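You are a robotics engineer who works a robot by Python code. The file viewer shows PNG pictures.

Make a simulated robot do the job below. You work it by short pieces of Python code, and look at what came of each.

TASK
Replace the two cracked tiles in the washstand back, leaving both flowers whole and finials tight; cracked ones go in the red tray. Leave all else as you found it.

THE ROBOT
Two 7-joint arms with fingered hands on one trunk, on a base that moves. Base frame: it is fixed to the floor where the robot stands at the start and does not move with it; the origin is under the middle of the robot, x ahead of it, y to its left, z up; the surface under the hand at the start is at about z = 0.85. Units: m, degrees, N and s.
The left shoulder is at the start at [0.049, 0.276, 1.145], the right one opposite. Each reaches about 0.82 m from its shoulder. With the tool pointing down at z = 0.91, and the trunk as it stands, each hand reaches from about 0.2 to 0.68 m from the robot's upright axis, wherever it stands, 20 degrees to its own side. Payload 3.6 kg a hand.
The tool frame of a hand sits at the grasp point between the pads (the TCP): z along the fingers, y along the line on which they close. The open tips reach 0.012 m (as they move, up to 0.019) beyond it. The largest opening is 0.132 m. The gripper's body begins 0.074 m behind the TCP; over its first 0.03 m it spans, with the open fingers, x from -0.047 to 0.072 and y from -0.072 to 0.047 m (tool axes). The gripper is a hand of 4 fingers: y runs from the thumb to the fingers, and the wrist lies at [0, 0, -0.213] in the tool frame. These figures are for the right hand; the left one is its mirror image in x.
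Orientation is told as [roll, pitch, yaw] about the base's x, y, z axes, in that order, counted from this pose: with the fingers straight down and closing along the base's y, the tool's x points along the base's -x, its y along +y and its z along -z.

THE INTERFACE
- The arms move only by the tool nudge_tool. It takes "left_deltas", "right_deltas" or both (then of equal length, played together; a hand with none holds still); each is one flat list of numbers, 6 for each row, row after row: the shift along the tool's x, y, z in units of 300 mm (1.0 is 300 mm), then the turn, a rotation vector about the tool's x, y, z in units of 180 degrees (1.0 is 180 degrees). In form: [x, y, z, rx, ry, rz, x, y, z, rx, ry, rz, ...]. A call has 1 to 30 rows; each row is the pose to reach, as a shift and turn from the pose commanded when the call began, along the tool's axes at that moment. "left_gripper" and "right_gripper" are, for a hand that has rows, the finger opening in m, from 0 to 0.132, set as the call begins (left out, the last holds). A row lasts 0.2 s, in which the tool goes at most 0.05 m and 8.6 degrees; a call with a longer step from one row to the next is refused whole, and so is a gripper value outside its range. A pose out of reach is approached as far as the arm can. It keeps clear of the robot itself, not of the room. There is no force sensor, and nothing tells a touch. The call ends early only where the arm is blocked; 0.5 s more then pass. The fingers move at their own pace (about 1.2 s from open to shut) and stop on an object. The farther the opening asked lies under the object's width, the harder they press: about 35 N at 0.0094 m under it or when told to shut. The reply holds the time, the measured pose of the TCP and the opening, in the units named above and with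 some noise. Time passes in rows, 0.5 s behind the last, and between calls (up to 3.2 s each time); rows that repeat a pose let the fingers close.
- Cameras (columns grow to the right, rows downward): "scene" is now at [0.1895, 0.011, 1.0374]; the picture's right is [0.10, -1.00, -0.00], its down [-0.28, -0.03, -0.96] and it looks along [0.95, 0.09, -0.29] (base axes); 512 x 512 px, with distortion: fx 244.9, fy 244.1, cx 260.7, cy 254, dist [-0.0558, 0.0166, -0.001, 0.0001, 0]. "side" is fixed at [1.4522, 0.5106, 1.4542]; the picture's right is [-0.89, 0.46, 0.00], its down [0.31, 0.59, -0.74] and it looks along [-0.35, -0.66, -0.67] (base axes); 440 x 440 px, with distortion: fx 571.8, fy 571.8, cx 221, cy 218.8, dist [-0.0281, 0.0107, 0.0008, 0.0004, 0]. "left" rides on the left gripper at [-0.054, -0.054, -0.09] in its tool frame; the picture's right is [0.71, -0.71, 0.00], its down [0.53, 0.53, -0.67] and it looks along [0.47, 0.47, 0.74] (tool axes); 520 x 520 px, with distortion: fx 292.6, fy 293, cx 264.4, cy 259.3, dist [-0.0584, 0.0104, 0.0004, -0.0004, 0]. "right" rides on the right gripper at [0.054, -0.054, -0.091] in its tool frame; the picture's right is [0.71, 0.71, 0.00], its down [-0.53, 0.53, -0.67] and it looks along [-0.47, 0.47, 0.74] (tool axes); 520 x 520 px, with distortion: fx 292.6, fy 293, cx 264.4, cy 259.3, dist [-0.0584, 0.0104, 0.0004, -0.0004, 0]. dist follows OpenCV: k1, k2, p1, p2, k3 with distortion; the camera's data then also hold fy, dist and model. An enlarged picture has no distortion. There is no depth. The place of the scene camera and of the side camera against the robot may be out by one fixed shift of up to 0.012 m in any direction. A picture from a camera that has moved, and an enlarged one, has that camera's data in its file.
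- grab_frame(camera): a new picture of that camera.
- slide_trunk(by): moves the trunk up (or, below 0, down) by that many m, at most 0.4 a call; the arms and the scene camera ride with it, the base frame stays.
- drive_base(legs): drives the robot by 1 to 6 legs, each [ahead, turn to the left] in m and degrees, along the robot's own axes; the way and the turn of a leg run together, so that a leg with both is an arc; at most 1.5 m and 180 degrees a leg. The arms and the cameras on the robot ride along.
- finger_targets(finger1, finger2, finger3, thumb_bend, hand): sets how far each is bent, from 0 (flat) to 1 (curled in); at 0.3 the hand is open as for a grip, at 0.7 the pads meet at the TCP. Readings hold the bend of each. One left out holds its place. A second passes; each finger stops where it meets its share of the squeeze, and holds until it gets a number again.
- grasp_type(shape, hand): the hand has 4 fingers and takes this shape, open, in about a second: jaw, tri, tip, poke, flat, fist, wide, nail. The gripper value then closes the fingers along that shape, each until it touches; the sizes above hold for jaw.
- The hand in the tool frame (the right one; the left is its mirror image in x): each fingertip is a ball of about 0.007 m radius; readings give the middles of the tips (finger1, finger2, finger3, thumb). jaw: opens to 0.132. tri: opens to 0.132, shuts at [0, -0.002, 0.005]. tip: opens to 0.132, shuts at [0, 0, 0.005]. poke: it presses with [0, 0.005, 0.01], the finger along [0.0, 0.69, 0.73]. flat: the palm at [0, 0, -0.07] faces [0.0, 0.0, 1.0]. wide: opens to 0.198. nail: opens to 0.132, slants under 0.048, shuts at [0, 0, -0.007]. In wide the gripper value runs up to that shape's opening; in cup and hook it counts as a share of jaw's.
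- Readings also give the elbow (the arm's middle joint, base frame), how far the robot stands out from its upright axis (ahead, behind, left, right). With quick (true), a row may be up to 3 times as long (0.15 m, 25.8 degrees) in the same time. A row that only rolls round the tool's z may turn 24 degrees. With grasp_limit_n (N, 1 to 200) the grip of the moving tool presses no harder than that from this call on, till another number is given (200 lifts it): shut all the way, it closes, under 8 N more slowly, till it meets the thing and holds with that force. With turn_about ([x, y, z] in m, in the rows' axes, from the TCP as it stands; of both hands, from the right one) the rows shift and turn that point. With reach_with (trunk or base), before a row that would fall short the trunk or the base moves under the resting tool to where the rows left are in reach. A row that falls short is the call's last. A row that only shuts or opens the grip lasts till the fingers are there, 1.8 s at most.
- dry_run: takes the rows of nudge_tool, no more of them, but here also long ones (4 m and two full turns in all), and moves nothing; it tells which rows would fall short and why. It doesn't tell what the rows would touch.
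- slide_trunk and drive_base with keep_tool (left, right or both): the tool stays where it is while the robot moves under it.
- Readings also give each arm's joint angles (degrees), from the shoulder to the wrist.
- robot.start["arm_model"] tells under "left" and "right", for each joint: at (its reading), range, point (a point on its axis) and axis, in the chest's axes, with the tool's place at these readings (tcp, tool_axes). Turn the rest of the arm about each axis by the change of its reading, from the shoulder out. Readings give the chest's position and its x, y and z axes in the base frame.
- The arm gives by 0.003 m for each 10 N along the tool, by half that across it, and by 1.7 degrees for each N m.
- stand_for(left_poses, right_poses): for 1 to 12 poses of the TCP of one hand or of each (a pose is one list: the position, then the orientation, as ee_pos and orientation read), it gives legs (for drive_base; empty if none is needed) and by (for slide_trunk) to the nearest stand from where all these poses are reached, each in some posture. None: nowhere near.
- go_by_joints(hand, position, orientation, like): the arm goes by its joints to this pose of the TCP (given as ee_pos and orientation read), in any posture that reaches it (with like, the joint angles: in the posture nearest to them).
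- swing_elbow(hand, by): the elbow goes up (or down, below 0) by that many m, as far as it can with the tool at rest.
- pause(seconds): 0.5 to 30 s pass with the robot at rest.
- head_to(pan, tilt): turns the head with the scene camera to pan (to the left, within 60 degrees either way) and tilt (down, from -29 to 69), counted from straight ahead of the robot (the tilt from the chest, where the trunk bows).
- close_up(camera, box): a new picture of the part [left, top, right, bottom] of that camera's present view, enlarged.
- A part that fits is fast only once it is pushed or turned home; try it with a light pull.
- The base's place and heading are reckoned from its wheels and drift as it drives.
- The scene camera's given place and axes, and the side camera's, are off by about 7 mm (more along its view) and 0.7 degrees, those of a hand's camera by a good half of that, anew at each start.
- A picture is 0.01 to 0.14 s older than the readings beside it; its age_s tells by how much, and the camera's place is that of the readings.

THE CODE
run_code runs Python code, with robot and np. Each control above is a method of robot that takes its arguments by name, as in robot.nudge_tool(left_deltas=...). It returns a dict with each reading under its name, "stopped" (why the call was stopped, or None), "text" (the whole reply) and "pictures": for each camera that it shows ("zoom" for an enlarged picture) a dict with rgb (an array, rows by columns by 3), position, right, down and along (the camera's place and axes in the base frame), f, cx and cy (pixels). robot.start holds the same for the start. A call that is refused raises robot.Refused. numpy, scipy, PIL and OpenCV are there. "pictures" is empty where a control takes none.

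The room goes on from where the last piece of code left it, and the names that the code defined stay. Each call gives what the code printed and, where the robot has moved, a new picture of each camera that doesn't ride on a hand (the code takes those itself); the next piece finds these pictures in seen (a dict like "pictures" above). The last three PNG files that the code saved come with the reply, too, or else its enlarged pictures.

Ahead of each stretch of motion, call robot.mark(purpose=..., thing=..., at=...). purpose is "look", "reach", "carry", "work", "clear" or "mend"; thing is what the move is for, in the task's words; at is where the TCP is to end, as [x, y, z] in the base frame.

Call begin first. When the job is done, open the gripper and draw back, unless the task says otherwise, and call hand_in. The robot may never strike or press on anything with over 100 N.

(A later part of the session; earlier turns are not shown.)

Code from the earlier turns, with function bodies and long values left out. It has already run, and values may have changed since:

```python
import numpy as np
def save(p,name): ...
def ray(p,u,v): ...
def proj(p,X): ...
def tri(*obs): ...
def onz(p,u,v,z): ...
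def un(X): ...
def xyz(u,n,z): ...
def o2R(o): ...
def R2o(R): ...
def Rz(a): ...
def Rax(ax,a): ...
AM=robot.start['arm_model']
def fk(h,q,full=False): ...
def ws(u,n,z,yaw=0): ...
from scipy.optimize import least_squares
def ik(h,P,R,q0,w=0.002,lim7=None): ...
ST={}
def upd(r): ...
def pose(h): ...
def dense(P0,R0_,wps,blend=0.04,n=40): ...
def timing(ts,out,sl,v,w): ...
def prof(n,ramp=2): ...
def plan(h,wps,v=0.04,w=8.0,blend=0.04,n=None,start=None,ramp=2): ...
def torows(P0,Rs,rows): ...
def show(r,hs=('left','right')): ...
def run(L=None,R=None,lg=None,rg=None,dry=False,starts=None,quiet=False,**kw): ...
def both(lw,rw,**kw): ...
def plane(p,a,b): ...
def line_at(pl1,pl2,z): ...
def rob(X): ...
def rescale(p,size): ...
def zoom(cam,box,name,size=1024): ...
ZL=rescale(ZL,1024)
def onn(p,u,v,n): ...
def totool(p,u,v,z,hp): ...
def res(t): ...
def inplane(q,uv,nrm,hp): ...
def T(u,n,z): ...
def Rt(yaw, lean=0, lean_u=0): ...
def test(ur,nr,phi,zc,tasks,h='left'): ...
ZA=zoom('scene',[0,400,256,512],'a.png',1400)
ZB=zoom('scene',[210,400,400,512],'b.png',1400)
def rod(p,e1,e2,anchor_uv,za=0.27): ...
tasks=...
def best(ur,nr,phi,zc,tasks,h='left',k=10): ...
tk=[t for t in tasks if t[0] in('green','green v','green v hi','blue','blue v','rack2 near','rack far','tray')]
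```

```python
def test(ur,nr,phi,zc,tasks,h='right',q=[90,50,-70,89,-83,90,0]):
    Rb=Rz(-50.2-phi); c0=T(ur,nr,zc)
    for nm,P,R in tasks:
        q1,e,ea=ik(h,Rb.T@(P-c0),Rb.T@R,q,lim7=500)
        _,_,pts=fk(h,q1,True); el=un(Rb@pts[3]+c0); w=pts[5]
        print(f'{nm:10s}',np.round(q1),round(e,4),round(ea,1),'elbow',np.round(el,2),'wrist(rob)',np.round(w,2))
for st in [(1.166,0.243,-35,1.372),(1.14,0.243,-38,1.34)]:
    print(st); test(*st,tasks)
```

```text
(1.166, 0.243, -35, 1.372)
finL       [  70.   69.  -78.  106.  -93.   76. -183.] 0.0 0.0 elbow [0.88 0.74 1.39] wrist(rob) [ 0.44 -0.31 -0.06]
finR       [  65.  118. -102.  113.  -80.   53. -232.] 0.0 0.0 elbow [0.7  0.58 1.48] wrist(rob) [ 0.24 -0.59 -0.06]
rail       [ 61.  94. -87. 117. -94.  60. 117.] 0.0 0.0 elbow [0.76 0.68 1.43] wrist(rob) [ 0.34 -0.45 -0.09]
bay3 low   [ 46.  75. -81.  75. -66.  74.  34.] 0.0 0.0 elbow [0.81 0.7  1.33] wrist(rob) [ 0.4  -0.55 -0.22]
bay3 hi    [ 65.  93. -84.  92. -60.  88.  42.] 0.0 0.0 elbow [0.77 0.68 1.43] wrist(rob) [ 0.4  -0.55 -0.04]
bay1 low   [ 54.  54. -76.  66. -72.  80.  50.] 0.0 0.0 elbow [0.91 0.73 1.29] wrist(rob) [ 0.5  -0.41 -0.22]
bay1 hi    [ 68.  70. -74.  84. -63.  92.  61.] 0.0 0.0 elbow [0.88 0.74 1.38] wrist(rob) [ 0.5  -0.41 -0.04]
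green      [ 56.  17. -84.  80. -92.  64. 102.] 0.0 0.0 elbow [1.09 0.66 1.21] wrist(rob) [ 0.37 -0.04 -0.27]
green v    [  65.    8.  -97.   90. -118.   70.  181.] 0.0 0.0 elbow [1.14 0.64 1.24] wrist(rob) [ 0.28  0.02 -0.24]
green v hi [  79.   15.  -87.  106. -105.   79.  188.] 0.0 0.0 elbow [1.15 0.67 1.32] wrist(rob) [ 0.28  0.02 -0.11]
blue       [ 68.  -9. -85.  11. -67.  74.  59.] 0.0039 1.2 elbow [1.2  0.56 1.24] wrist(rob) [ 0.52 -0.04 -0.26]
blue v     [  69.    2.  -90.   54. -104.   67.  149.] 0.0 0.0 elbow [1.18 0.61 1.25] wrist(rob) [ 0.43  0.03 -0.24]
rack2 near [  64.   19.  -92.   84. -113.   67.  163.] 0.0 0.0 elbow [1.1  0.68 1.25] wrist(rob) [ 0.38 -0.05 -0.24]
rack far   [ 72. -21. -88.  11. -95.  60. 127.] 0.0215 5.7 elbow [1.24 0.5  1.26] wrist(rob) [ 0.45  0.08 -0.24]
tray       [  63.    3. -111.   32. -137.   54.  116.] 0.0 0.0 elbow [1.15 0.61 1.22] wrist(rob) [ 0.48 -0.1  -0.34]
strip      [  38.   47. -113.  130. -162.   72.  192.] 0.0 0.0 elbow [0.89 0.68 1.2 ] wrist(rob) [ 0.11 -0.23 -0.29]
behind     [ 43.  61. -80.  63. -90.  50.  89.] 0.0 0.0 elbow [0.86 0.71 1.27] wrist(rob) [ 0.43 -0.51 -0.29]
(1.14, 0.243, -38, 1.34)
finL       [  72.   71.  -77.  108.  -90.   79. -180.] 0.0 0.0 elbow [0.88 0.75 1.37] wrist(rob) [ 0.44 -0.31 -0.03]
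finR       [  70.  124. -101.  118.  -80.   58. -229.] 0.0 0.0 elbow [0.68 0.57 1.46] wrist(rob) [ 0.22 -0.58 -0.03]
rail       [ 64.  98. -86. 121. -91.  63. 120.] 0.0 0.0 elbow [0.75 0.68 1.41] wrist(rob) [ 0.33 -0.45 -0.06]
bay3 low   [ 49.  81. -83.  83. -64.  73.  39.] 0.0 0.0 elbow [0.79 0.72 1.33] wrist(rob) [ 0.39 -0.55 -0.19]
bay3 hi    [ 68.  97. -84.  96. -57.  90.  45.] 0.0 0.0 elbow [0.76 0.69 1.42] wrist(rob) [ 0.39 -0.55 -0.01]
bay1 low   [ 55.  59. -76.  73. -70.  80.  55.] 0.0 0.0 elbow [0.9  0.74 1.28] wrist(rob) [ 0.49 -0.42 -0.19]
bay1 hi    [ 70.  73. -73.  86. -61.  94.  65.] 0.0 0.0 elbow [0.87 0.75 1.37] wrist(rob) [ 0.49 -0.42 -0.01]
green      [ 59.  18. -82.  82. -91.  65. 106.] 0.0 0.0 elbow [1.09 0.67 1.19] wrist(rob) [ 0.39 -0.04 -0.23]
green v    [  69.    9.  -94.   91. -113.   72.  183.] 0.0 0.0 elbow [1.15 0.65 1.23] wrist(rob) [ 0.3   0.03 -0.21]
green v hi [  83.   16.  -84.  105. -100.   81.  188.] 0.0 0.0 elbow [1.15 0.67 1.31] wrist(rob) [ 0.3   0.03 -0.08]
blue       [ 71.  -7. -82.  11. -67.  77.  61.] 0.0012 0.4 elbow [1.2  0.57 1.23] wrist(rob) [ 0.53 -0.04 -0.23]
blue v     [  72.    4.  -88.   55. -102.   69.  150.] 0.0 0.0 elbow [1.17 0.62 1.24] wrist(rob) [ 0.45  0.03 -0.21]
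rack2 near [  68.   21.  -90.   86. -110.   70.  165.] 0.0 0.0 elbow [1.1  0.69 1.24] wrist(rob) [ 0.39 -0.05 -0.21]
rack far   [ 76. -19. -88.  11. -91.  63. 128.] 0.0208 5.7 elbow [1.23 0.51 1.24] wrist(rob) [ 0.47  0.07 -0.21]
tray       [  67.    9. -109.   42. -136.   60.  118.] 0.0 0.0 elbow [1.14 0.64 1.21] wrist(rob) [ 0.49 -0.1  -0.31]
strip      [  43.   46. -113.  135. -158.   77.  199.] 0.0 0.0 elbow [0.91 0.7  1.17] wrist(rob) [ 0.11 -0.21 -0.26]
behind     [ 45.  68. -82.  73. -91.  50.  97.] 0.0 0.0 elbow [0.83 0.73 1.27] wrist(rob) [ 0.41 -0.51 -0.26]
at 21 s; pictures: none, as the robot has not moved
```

```python
print(rod(ZB,((815,1003),(1362,1400)),((805,1013),(1305,1400)),(795,1000),za=0.24))
print('plate',[un(onz(ZL,*uv,0.862)) for uv in [(968,485),(972,236)]])
tasks=[('finL',T(1.16,.78,1.10),Rt(0)),('finR',T(.818,.78,1.10),Rt(0)),('rail',T(.99,.78,1.065),Rt(45)),
('bay3 v',T(.945,.78,1.04),Rt(45)),('bay3 low',T(.945,.79,.965),Rt(90,28)),('bay3 hi',T(.945,.79,1.14),Rt(90,28)),('bay1 low',T(1.114,.79,.965),Rt(90,28)),('bay1 hi',T(1.114,.79,1.14),Rt(90,28)),
('green',T(1.347,.474,.918),Rt(90,28)),('green v',T(1.347,.464,.915),Rt(135)),('blue',T(1.438,.59,.918),Rt(90,28)),('blue v',T(1.438,.58,.918),Rt(135)),('rack2 near',T(1.345,.58,.915),Rt(135)),('tray',T(1.36,.84,.88),Rt(90,-40)),('fin park',T(1.36,.67,.885),Rt(135)),('behind',T(.99,.875,.87),Rt(45))]
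test(1.18,0.245,-38,1.372,tasks)
```

```text
[array([ 0.1317, -0.1734,  0.24  ]), array([ 0.1195, -0.1629,  0.6   ]), array([ 0.1114, -0.156 ,  0.84  ]), array([ 0.106 , -0.1514,  1.    ]), array([ 0.0992, -0.1456,  1.2   ])]
plate [array([1.2011, 0.8272, 0.862 ]), array([1.2016, 0.7521, 0.862 ])]
finL       [  68.   76.  -79.  112.  -93.   73. -182.] 0.0 0.0 elbow [0.89 0.74 1.4 ] wrist(rob) [ 0.41 -0.35 -0.06]
finR       [  67.  124. -107.  113.  -79.   50. -237.] 0.0 0.0 elbow [0.72 0.58 1.49] wrist(rob) [ 0.2  -0.61 -0.06]
rail       [ 60. 101. -91. 120. -94.  55. 116.] 0.0 0.0 elbow [0.78 0.67 1.44] wrist(rob) [ 0.3  -0.48 -0.09]
bay3 v     [ 57. 104. -96. 118. -94.  48. 110.] 0.0 0.0 elbow [0.76 0.66 1.45] wrist(rob) [ 0.28 -0.51 -0.12]
bay3 low   [ 43.  81. -84.  79. -63.  70.  32.] 0.0 0.0 elbow [0.82 0.71 1.35] wrist(rob) [ 0.36 -0.58 -0.22]
bay3 hi    [ 65. 100. -88.  95. -58.  86.  39.] 0.0 0.0 elbow [0.78 0.68 1.45] wrist(rob) [ 0.36 -0.58 -0.04]
bay1 low   [ 51.  62. -77.  73. -71.  76.  50.] 0.0 0.0 elbow [0.91 0.74 1.3 ] wrist(rob) [ 0.47 -0.45 -0.22]
bay1 hi    [ 66.  78. -75.  90. -61.  89.  60.] 0.0 0.0 elbow [0.88 0.74 1.4 ] wrist(rob) [ 0.47 -0.45 -0.04]
green      [ 54.  22. -85.  87. -95.  62. 107.] 0.0 0.0 elbow [1.1  0.68 1.21] wrist(rob) [ 0.36 -0.07 -0.27]
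green v    [  64.   13.  -98.   96. -120.   71.   96.] 0.0 0.0 elbow [1.16 0.66 1.24] wrist(rob) [ 0.28 -0.   -0.24]
blue       [ 62.   6. -75.  38. -81.  73.  73.] 0.0 0.0 elbow [1.18 0.63 1.23] wrist(rob) [ 0.51 -0.07 -0.27]
blue v     [  67.    9.  -90.   65. -106.   67.   66.] 0.0 0.0 elbow [1.18 0.65 1.25] wrist(rob) [ 0.42 -0.   -0.24]
rack2 near [  63.   25.  -93.   91. -115.   67.   78.] 0.0 0.0 elbow [1.11 0.7  1.25] wrist(rob) [ 0.37 -0.08 -0.24]
tray       [  64.   15. -107.   49. -138.   58.  119.] 0.0 0.0 elbow [1.15 0.67 1.24] wrist(rob) [ 0.47 -0.14 -0.33]
fin park   [  61.   24.  -89.   70. -109.   62.   57.] 0.0 0.0 elbow [1.11 0.69 1.24] wrist(rob) [ 0.45 -0.12 -0.27]
behind     [ 40.  68. -82.  71. -90.  45.  93.] 0.0 0.0 elbow [0.86 0.72 1.29] wrist(rob) [ 0.38 -0.54 -0.29]
at 21 s; pictures: none, as the robot has not moved
```

```python
robot.mark(purpose='reach',thing='washstand back',at=list(T(1.35,0.70,1.25)))
r=upd(robot.drive_base(legs=[[0,44.6]])); print(r['stopped'],r['text'].split('\n')[-1])
x,y,hd=ST['robot x, y, heading']; print(un([x,y,0]),hd+50.2)
d=(0.207-un([x,y,0])[1])/np.cos(np.radians(hd+50.2)); print('go',d)
if r['stopped'] is None and 0<d<0.11:
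    r=upd(robot.drive_base(legs=[[float(d),0]])); print(r['stopped'],r['text'].split('\n')[-1])
x,y,hd=ST['robot x, y, heading']; print(un([x,y,0]),hd+50.2); show(r)
```

```text
None head pan, tilt: [10.1, 51.9]
[1.0792 0.1802 0.    ] 44.7
go 0.03772682487144536
None head pan, tilt: [10.1, 51.9]
[1.1051 0.2042 0.    ] 43.900000000000006
t 25.2 stopped None
left unz [1.5315 0.458  1.2524] ori [   0.3   -0.3 -137.8] open 0.1318 jaw bend [0.3, 0.3, 0.3, 0.3] q [90.0, 42.8, -68.8, 89.7, -82.6, 95.2, -155.9]
right unz [1.2884 0.6935 1.2551] ori [ -0.1  -0.2 -20.6] open 0.1321 jaw bend [0.3, 0.3, 0.3, 0.3] q [93.2, 56.5, -78.0, 95.3, -76.9, 89.3, 162.3]
at 25 s; pictures: scene, side
```

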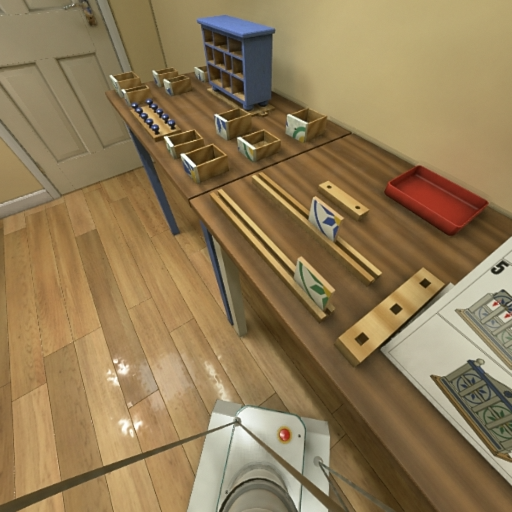

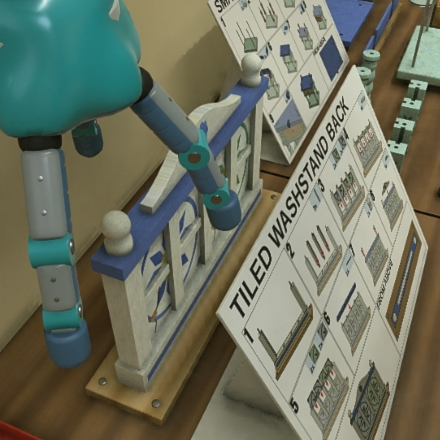

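```python
def grab(cam,name=None,size=None):
    p=robot.grab_frame(camera=cam)['pictures'][cam]
    if size: p=rescale(p,size)
    p['cam']=cam
    if cam in('left','right'): p['hand']=pose(cam)
    if name: save(p,name)
    return p
S4=dict(seen)
L4=grab('left','a.png',1040); R4=grab('right','b.png',1040)
ZS4=zoom('scene',[256,256,512,512],'c.png',1024)
```

```text
at 25 s; pictures: a.png, b.png, c.png
```

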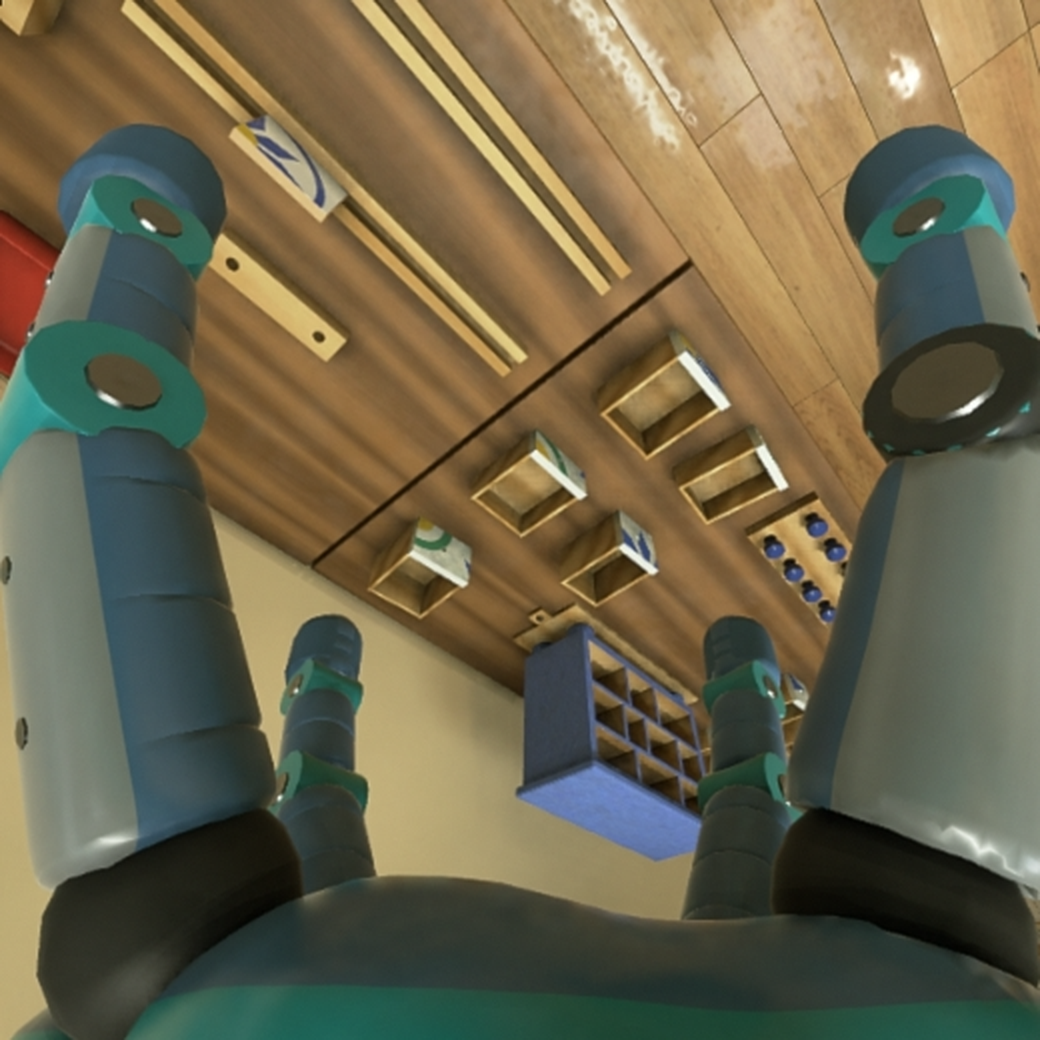

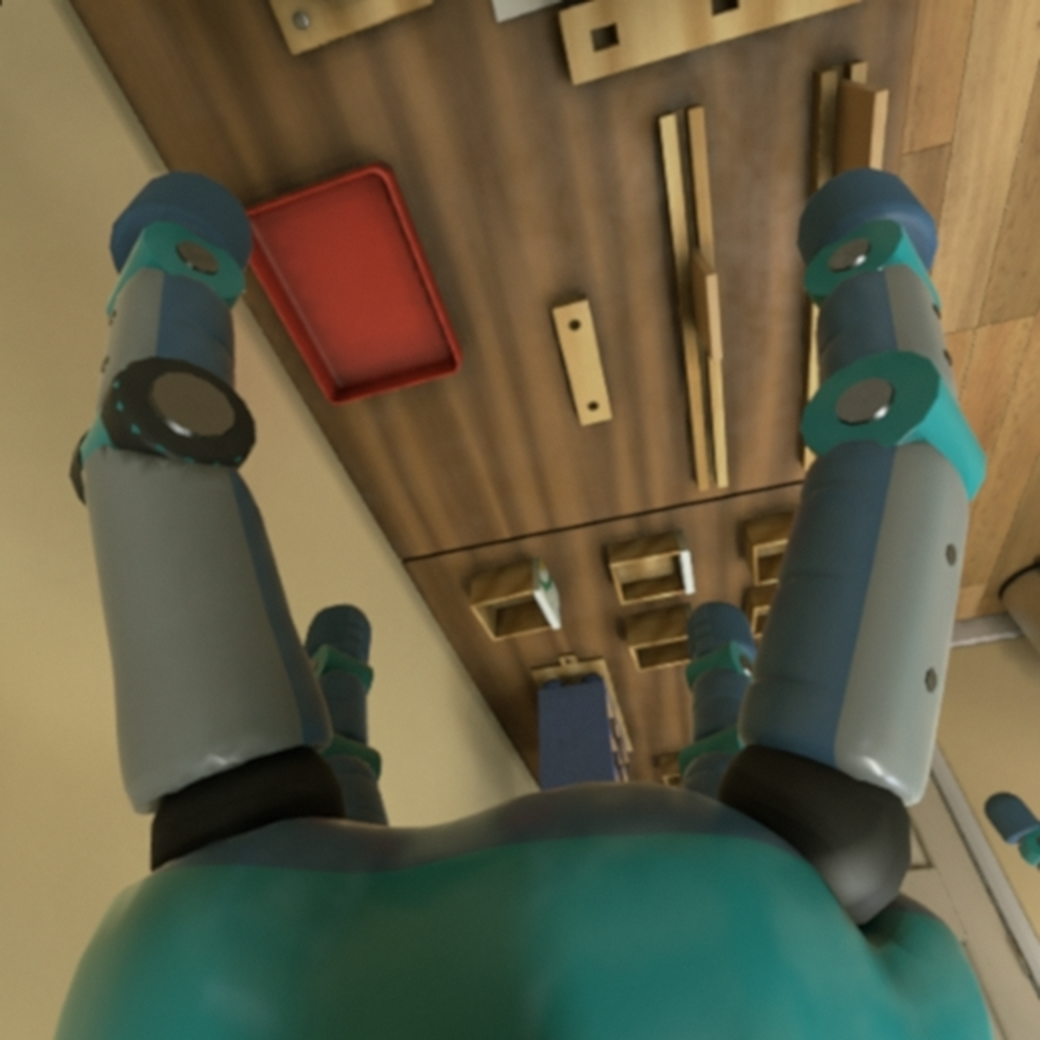

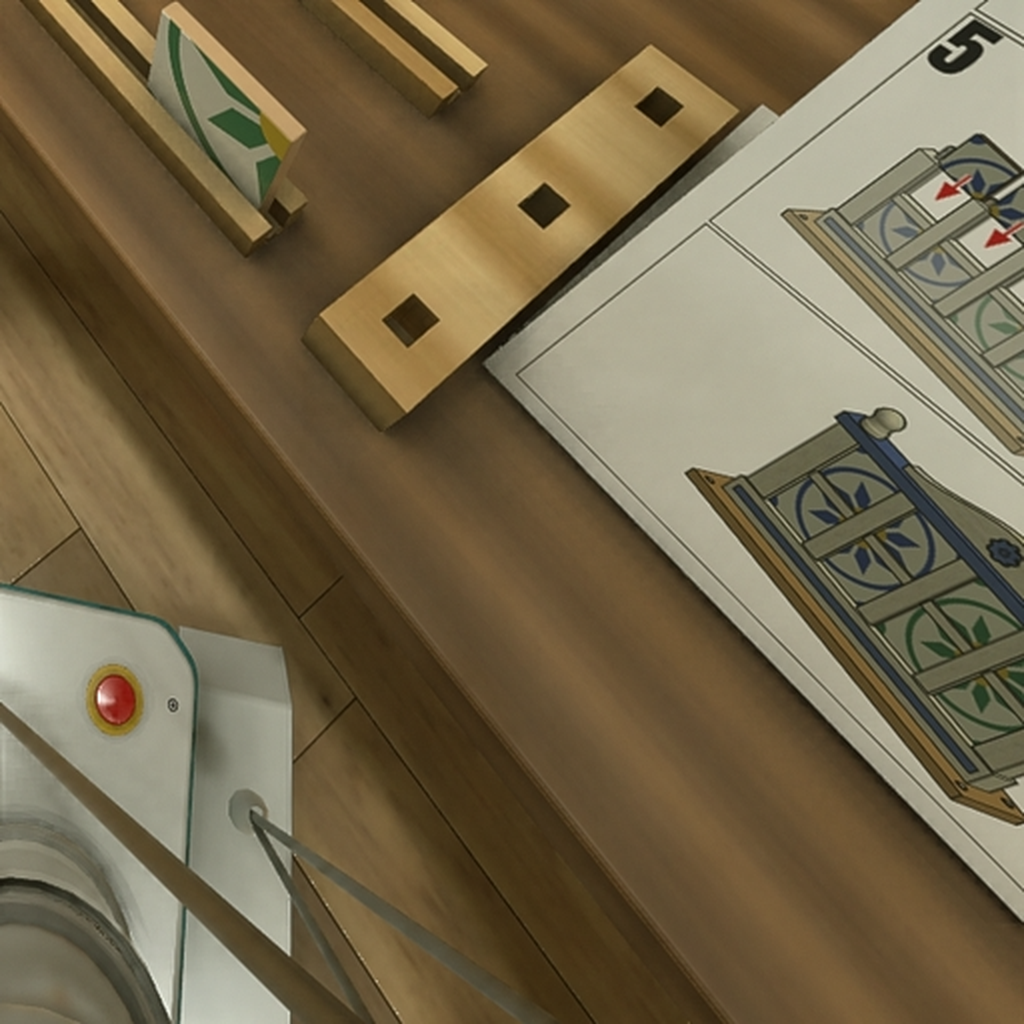

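```python
for nm,l,r_ in [('hole1',(232,264),(574,325)),('hole2',(319,337),(593,406)),('junction wall',(312,567),(405,561)),('rack2 end b',(122,17),(659,117))]:
    X,e=tri((L4,*l),(R4,*r_)); print(nm,un(X),e)
for uv in [(480,0),(690,262)]: print('edge L',un(onz(L4,*uv,0.85)))
for uv in [(922,0),(895,165)]: print('edge R',un(onz(R4,*uv,0.85)))
for uv in [(62,0),(165,168),(405,561)]: print('wall R',un(onz(R4,*uv,0.85)))
print('plate',un(onz(R4,294,55,0.862)))
for uv in [(230,135),(320,222)]: print('blue',un(onz(L4,*uv,0.92)))
print('green',un(onz(R4,888,90,0.92)))
x,y,hd=ST['robot x, y, heading']
print('edge by scene (robot frame)',[rob(onz(ZS4,*uv,0.862)) for uv in [(0,135),(730,1024)]])
print('strut',un(Rz(hd)@np.array([0.111,-0.156,0])+[x,y,0]))
```

```text
hole1 [1.425  0.6916 0.8644] [0.0003, 0.0003]
hole2 [1.5095 0.6927 0.8626] [0.001, 0.001]
junction wall [1.6738 0.9587 0.8491] [0.0042, 0.0042]
rack2 end b [1.2924 0.6013 0.8631] [0.0004, 0.0004]
edge L [1.4465 0.4282 0.85  ]
edge L [1.68   0.4207 0.85  ]
edge R [1.2705 0.4235 0.85  ]
edge R [1.3686 0.4305 0.85  ]
wall R [1.1205 0.9651 0.85  ]
wall R [1.2255 0.9621 0.85  ]
wall R [1.6681 0.9544 0.85  ]
plate [1.1926 0.8288 0.862 ]
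blue [1.3884 0.5866 0.92  ]
blue [1.4583 0.5887 0.92  ]
green [1.3028 0.4735 0.92  ]
edge by scene (robot frame) [array([0.3625, 0.0626, 0.862 ]), array([ 0.1337, -0.1809,  0.862 ])]
strut [1.0697 0.3924 0.    ]
at 25 s; pictures: none, as the robot has not moved
```

```python
def chest():
    return np.array(ST['chest position']),np.array(ST['chest axes']).T
c0,Rc=chest(); P,R=fk('right',ST['right_joint angles']); print('fk check',un(c0+Rc@P),un(ST['right_ee_pos']))
c0,Rc=np.array(ST['chest position']),np.array(ST['chest axes']); print('fk check2',un(c0+Rc@P), Rc)
```

```text
fk check [1.2869 0.6927 1.2552] [1.2884 0.6935 1.2551]
fk check2 [1.3854 0.6439 1.2555] [[ 0.9944 -0.1057 -0.0004]
 [ 0.1057  0.9944 -0.0002]
 [ 0.0004  0.0001  1.    ]]
at 25 s; pictures: none, as the robot has not moved
```

```python
def d_sheet(X):
    u,n,z=un(X); a=np.array([0.505,0.85]); b_=np.array([0.652,1.128]); p=np.array([n,z])
    t=np.clip((p-a)@(b_-a)/((b_-a)@(b_-a)),0,1); d2=np.linalg.norm(p-a-t*(b_-a)); du=max(0,0.79-u,u-1.212)
    return np.hypot(d2,du)
def d_box(X,lo,hi):
    p=un(X); return np.linalg.norm(np.maximum(0,np.maximum(np.array(lo)-p,p-np.array(hi))))
def sim(rows,h='right',q=None,top=1.08,verbose=True):
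    c0,Rc=chest(); q=list(ST[h+'_joint angles']) if q is None else q
    m=AM[h]; lo=np.array(m['range'])[:,0]; hi=np.array(m['range'])[:,1]
    worst={}; 
    def put(k,v,i):
        if k not in worst or v<worst[k][0]: worst[k]=(round(float(v),3),i)
    for i,(P,R) in enumerate(rows):
        q,e,ea=ik(h,Rc.T@(P-c0),Rc.T@R,q)
        put('reach',-e,i); put('ang',-ea,i); put('jmargin',min(np.min(q-lo),np.min(hi-q)),i)
        pts=fk(h,q,True)[2]@Rc.T+c0; sh,el,wr=pts[1],pts[3],pts[5]
        sx=1 if h=='right' else -1
        bodies=[('upper',[sh+(el-sh)*t for t in (.5,.75,1)],.055),('fore',[el+(wr-el)*t for t in (.2,.4,.6,.8,1)],.048),
                ('hand',[P+R@np.array([0,0,-s]) for s in (.115,.15,.18)],.044),('cam',[P+R@np.array([sx*r_,-r_,-s]) for r_,s in((.056,.10),(.062,.125))],.02)]
        for nm,ps,rad in bodies:
            for X in ps:
                put(nm+'-sheet',d_sheet(X)-rad,i); put(nm+'-wall',0.96-un(X)[1]-rad,i)
                if nm in('upper','fore','cam'): put(nm+'-frame',d_box(X,[.79,.769,.85],[1.168,.805,top])-rad,i)
                if nm in('upper','fore'): put(nm+'-panel',d_box(X,[.3,.70,1.59],[1.27,1,2.5])-rad,i)
    if verbose: print('end q',np.round(q),'elbow',un(el),{k:v for k,v in worst.items() if v[0]<0.04 or k=='jmargin'})
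    return q
rows=plan('right',[(T(1.148,.787,1.175),Rt(17))])
sim(rows,top=1.125); run(R=rows,dry=True)
robot.mark(purpose='look',thing='washstand back',at=ST['right_ee_pos'])
r=upd(robot.head_to(pan=-32,tilt=30))
robot.mark(purpose='reach',thing='left finial',at=list(T(1.148,.787,1.105)))
r=run(R=rows,rg=0.075)
print(ST['right_fingertips'])
R5=grab('right','a.png',1040)
```

```text
end q [ 80.  79. -82. 103. -82.  79. 157.] elbow [0.8693 0.7287 1.4403] {'reach': (-0.0, 6), 'ang': (-0.0, 6), 'jmargin': (9.747, 0)}
7 rows: ['every row is in reach', 'right fingertips at the last pose, as now bent (base frame): [[1.327, 0.169, 1.168], [1.426, 0.19, 1.168], [1.447, 0.09, 1.168], [1.347, 0.069, 1.168]]']
t 29.1 stopped None
right unz [1.1502 0.7869 1.1739] ori [ -0.1   0.3 -32.9] open 0.0748 jaw bend [0.47, 0.47, 0.47, 0.47] q [78.5, 78.6, -80.4, 103.1, -82.1, 79.5, 156.9]
[[0.0439, -0.0004, 0.0047], [0.0, 0.0439, 0.0053], [-0.0444, -0.0001, 0.0053], [0.0003, -0.0436, 0.0044]]
at 29 s; pictures: scene, side, a.png
```

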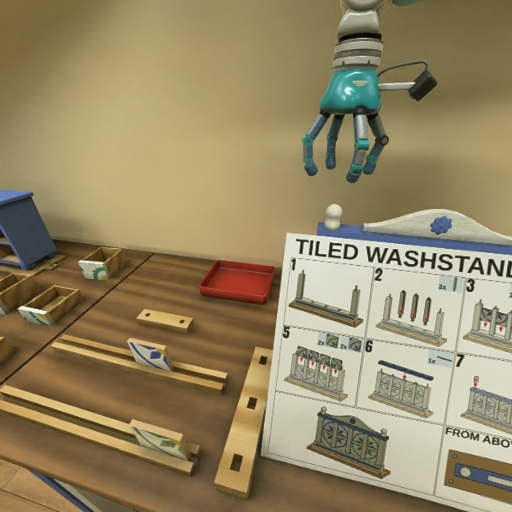

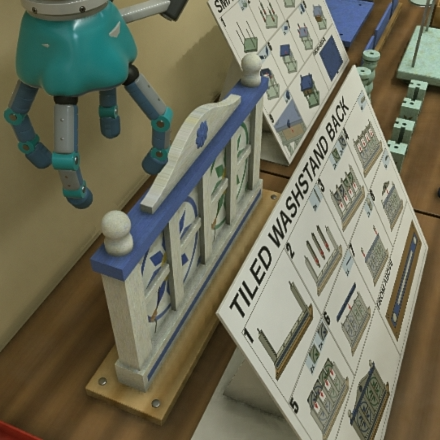

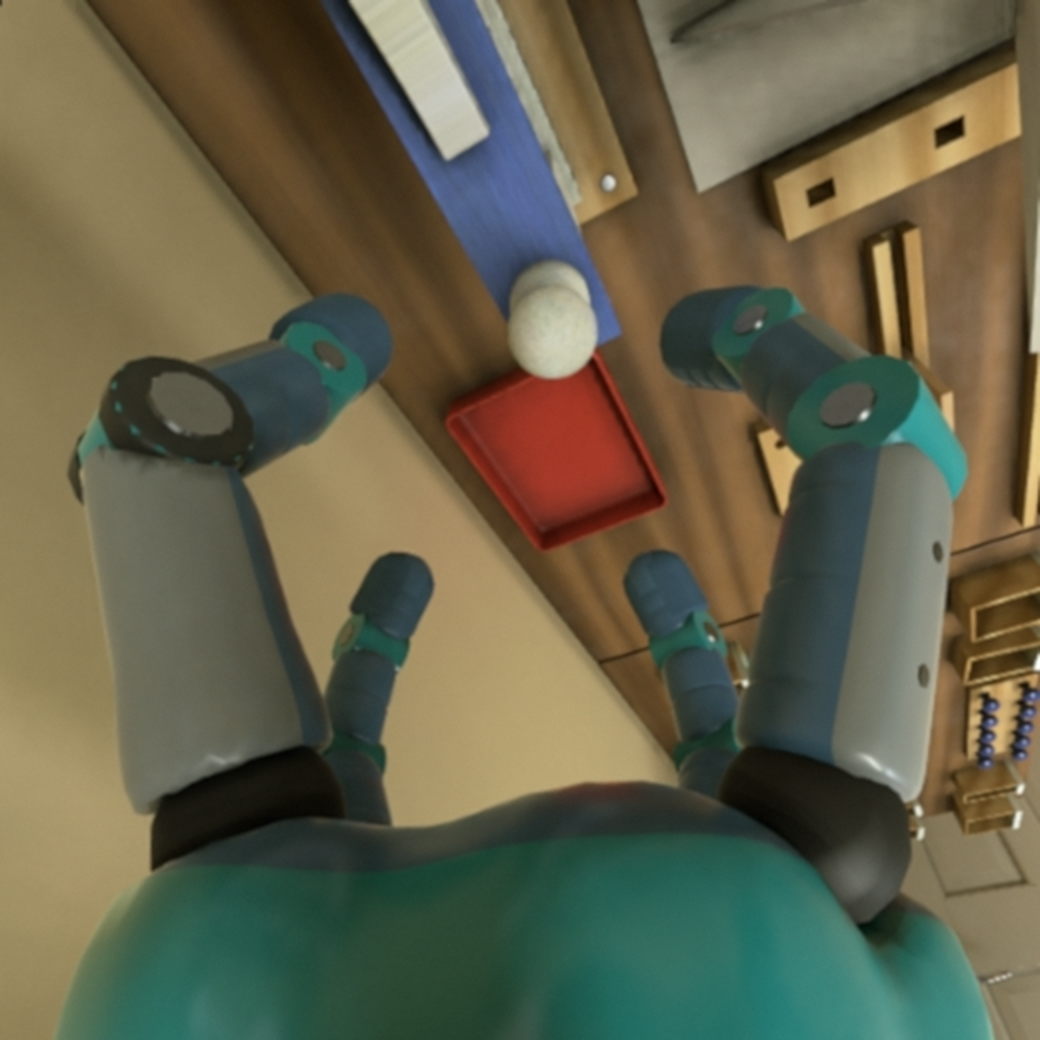

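```python
H5=zoom('scene',[270,20,460,240],'a.png',1200); P5=pose('right'); F5=np.array(ST['right_fingertips'])
Z5=zoom('right',[180,30,340,200],'b.png',1024)
D5=zoom('side',[0,0,280,280],'c.png',1120)
```

```text
at 29 s; pictures: a.png, b.png, c.png
```

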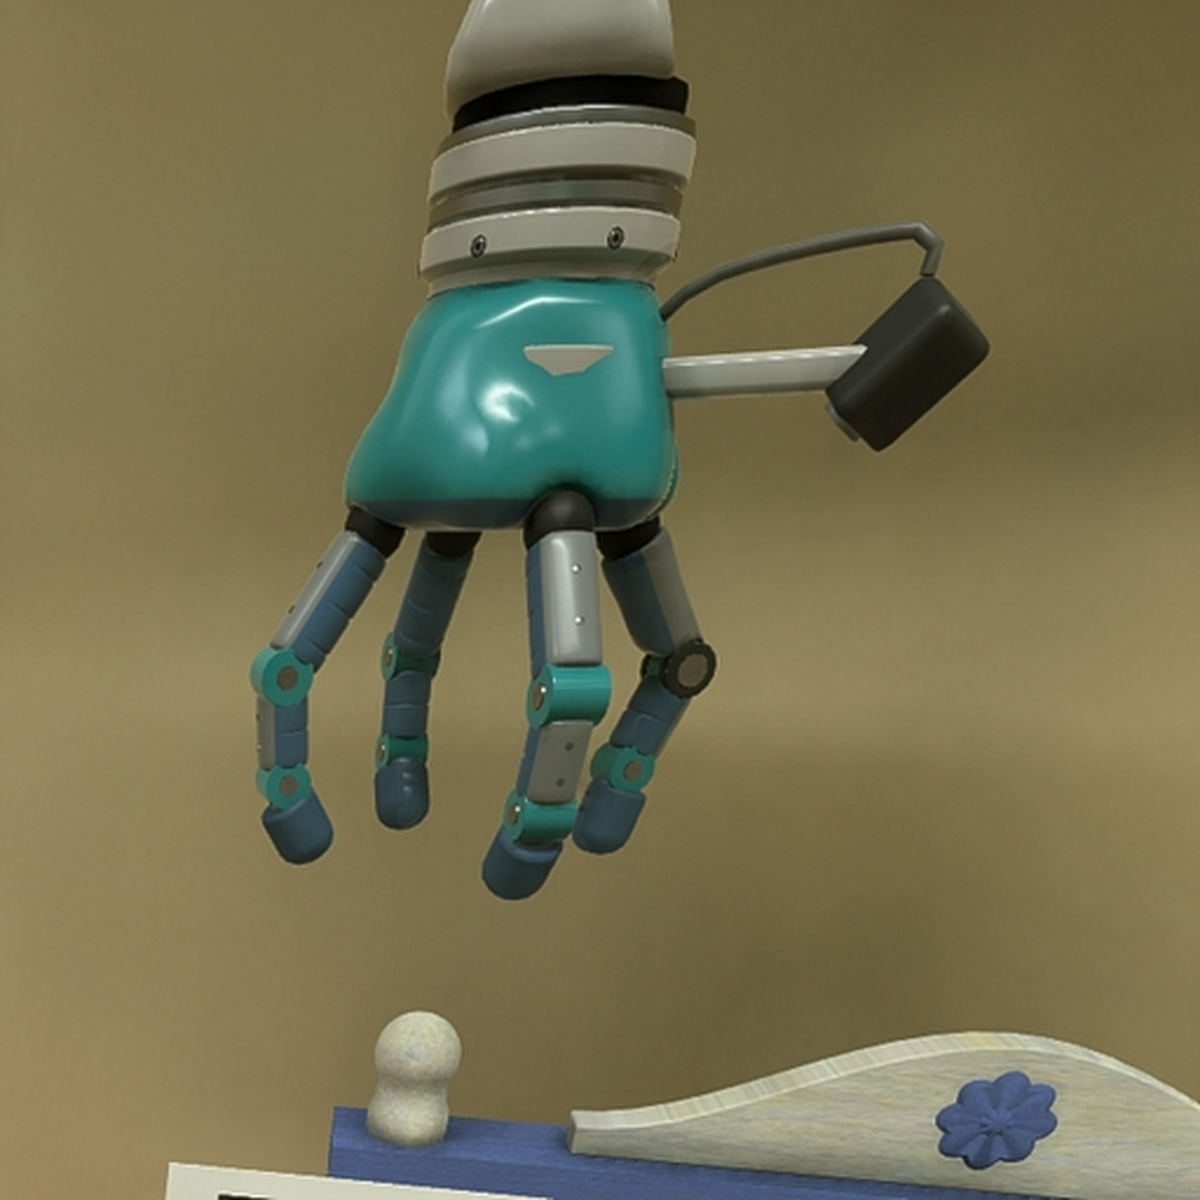

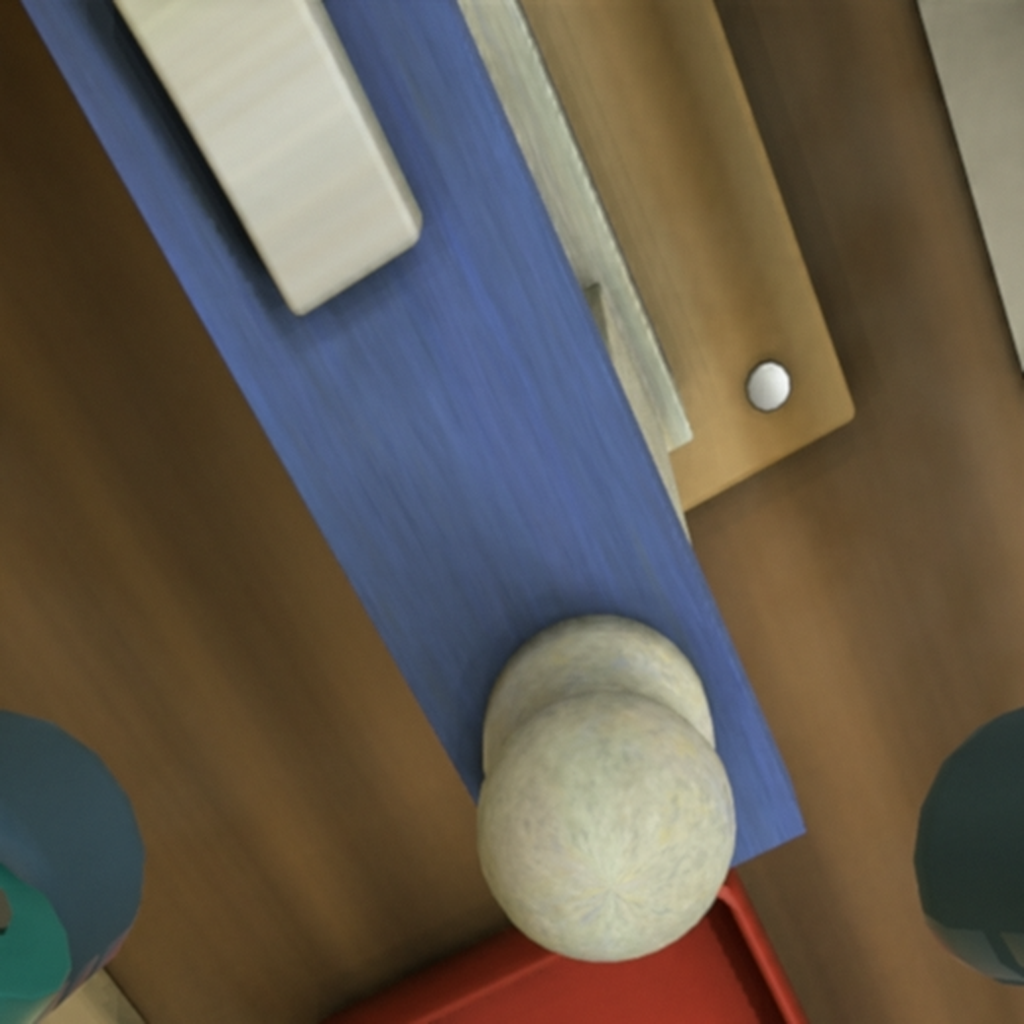

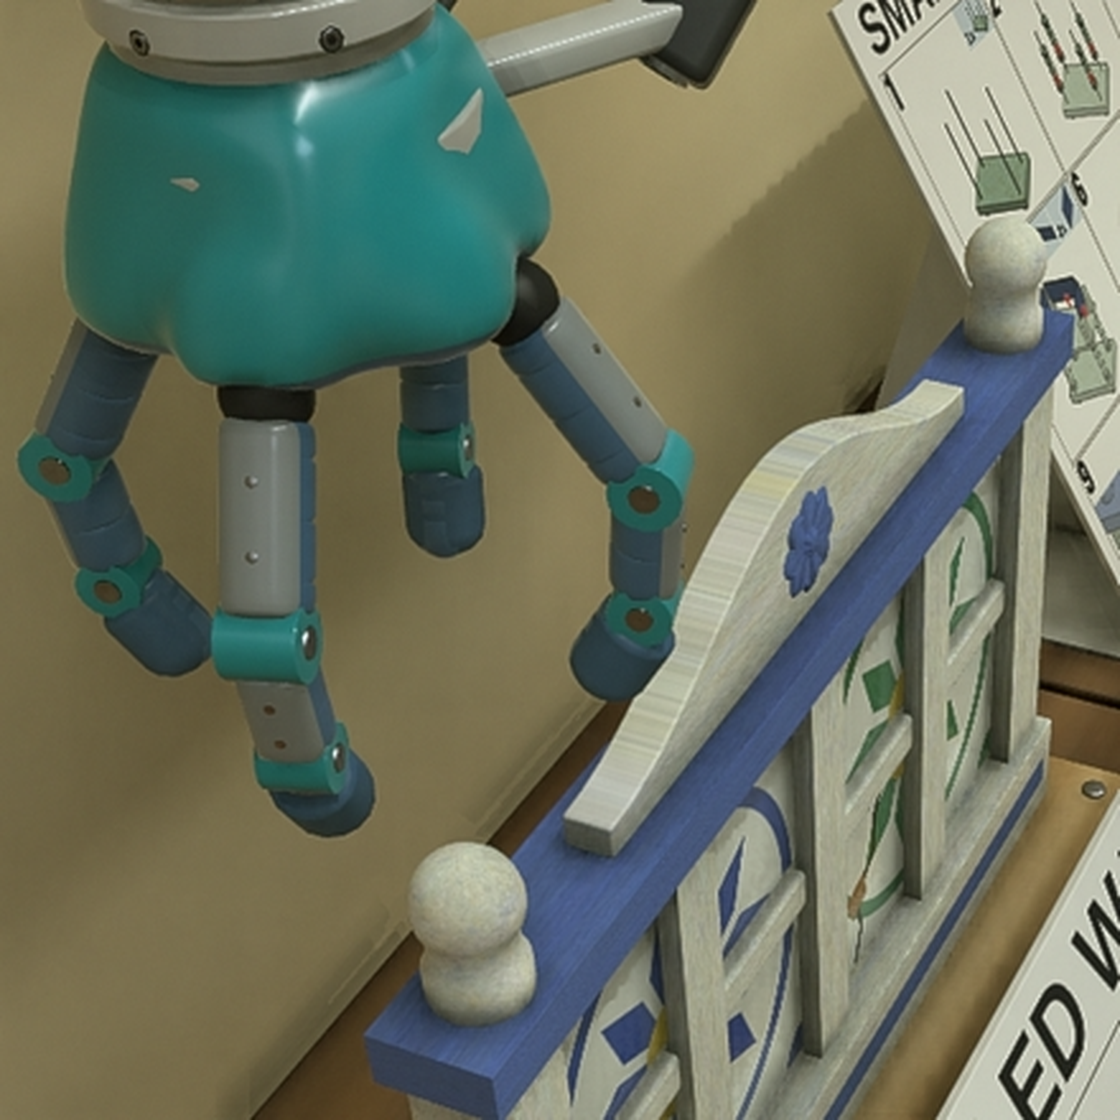

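```python
def sphere(p,pts,r):
    ds=np.array([ray(p,*q)[1] for q in pts]); a=np.linalg.lstsq(ds,np.ones(len(ds)),rcond=None)[0]
    ca=1/np.linalg.norm(a); a*=ca; return np.array(p['position'])+a*r/np.sqrt(1-ca*ca)
bl=sphere(Z5,[(478,828),(736,826),(610,962),(605,691)],0.0145); print('ball',un(bl))
print('ball at z',un(onz(Z5,607,826,1.099)))
print('rail corner',un(onz(Z5,805,832,1.0655)),[un(onz(Z5,*uv,1.0655)) for uv in [(458,0),(20,0),(477,800),(733,867)]])
# camera offsets from the fingertips
def fit_shift(p,X,obs):
    def res(t):
        q=dict(p); q['position']=p['position']+t; return (proj(q,X)-obs).ravel()
    s=least_squares(res,np.zeros(3)); q=dict(p); q['position']=p['position']+s.x; print('shift',un(s.x),np.round(res(s.x),1)); return q
Xt=P5[0]+F5@P5[1].T
print(un(Xt[0]),un(Xt[1]),un(Xt[2]),un(Xt[3]))
H5c=fit_shift(H5,Xt,np.array([(514,868),(303,836),(401,803),(600,826)]))
D5c=fit_shift(D5,Xt,np.array([(612,660),(335,795),(170,637),(446,520)]))
print('ball by scene+side',un(tri((H5c,418,1054),(D5c,467,900))[0]), 'all',un(tri((H5c,418,1054),(D5c,467,900),(Z5,607,826))[0]))
for nm,uv in dict(lens=(843,423),bot=(878,450),far=(990,348),top=(932,277),cable=(940,243),cable2=(920,224),palmL=(346,490),ringL=(420,260),ringR=(695,135)).items():
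    X=inplane(H5c,uv,[1,1,0],P5); print(nm,X,np.hypot(X[0],X[1]))
```

```text
ball [1.1582 0.7822 1.0816]
ball at z [1.1507 0.7791 1.099 ]
rail corner [1.1766 0.7635 1.0655] [array([1.0876, 0.7621, 1.0655]), array([1.0691, 0.7975, 1.0655]), array([1.1542, 0.7972, 1.0655]), array([1.1767, 0.7731, 1.0655])]
[1.1368 0.7451 1.1694] [1.1921 0.7738 1.1685] [1.1633 0.8293 1.1684] [1.1085 0.7996 1.1696]
shift [ 0.0049  0.025  -0.0225] [ 3.  -4.2 -1.   0.3 -1.1  3.3 -1.3  1.4]
shift [ 0.0024  0.0228 -0.0231] [ 2.8 -2.4 -3.9 -1.4  1.3  1.2  0.1  3. ]
ball by scene+side [1.1504 0.7791 1.105 ] all [1.1496 0.779  1.1044]
lens [ 0.0522 -0.0522 -0.0895] 0.0738858717701402
bot [ 0.0581 -0.0581 -0.0842] 0.0821118306656702
far [ 0.0688 -0.0688 -0.1011] 0.09729608875724843
top [ 0.0589 -0.0589 -0.1139] 0.08329251361739085
cable [ 0.0587 -0.0587 -0.1194] 0.08304022582501351
cable2 [ 0.0555 -0.0555 -0.123 ] 0.07848996028933782
palmL [-0.0317  0.0317 -0.0798] 0.044833195231587346
ringL [-0.0218  0.0218 -0.1283] 0.030839173122605475
ringR [ 0.0214 -0.0214 -0.1435] 0.030295630801620874
at 29 s; pictures: none, as the robot has not moved
```

```python
FL=T(1.150,.779,1.103)
rows=plan('right',[(FL+[0,0,.035],Rt(10)),(FL+[0,0,.005],Rt(10))],v=0.025,blend=0.015)
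sim(rows,top=1.125)
r=run(R=rows,rg=0.055)
R6=zoom('right',[150,100,400,350],'a.png',1000)
D6=zoom('side',[20,120,220,320],'b.png',1000)
H6=zoom('scene',[270,130,400,260],'c.png',1000)
P6=pose('right'); F6=np.array(ST['right_fingertips']); print(F6)
```

```text
end q [ 73.  75. -83. 103. -88.  72. 167.] elbow [0.8777 0.7348 1.4087] {'reach': (-0.0, 4), 'ang': (-0.0, 4), 'jmargin': (5.168, 4)}
t 30.6 stopped None
right unz [1.1478 0.7796 1.1087] ori [ -0.1  -0.1 -40.5] open 0.0548 jaw bend [0.54, 0.54, 0.54, 0.54] q [74.1, 75.9, -85.2, 104.0, -87.6, 71.5, 167.2]
[[ 0.0339  0.0002  0.0051]
 [-0.0005  0.0345  0.0057]
 [-0.034  -0.0005  0.0049]
 [ 0.0003 -0.0344  0.0053]]
at 31 s; pictures: scene, side, a.png, b.png, c.png
```

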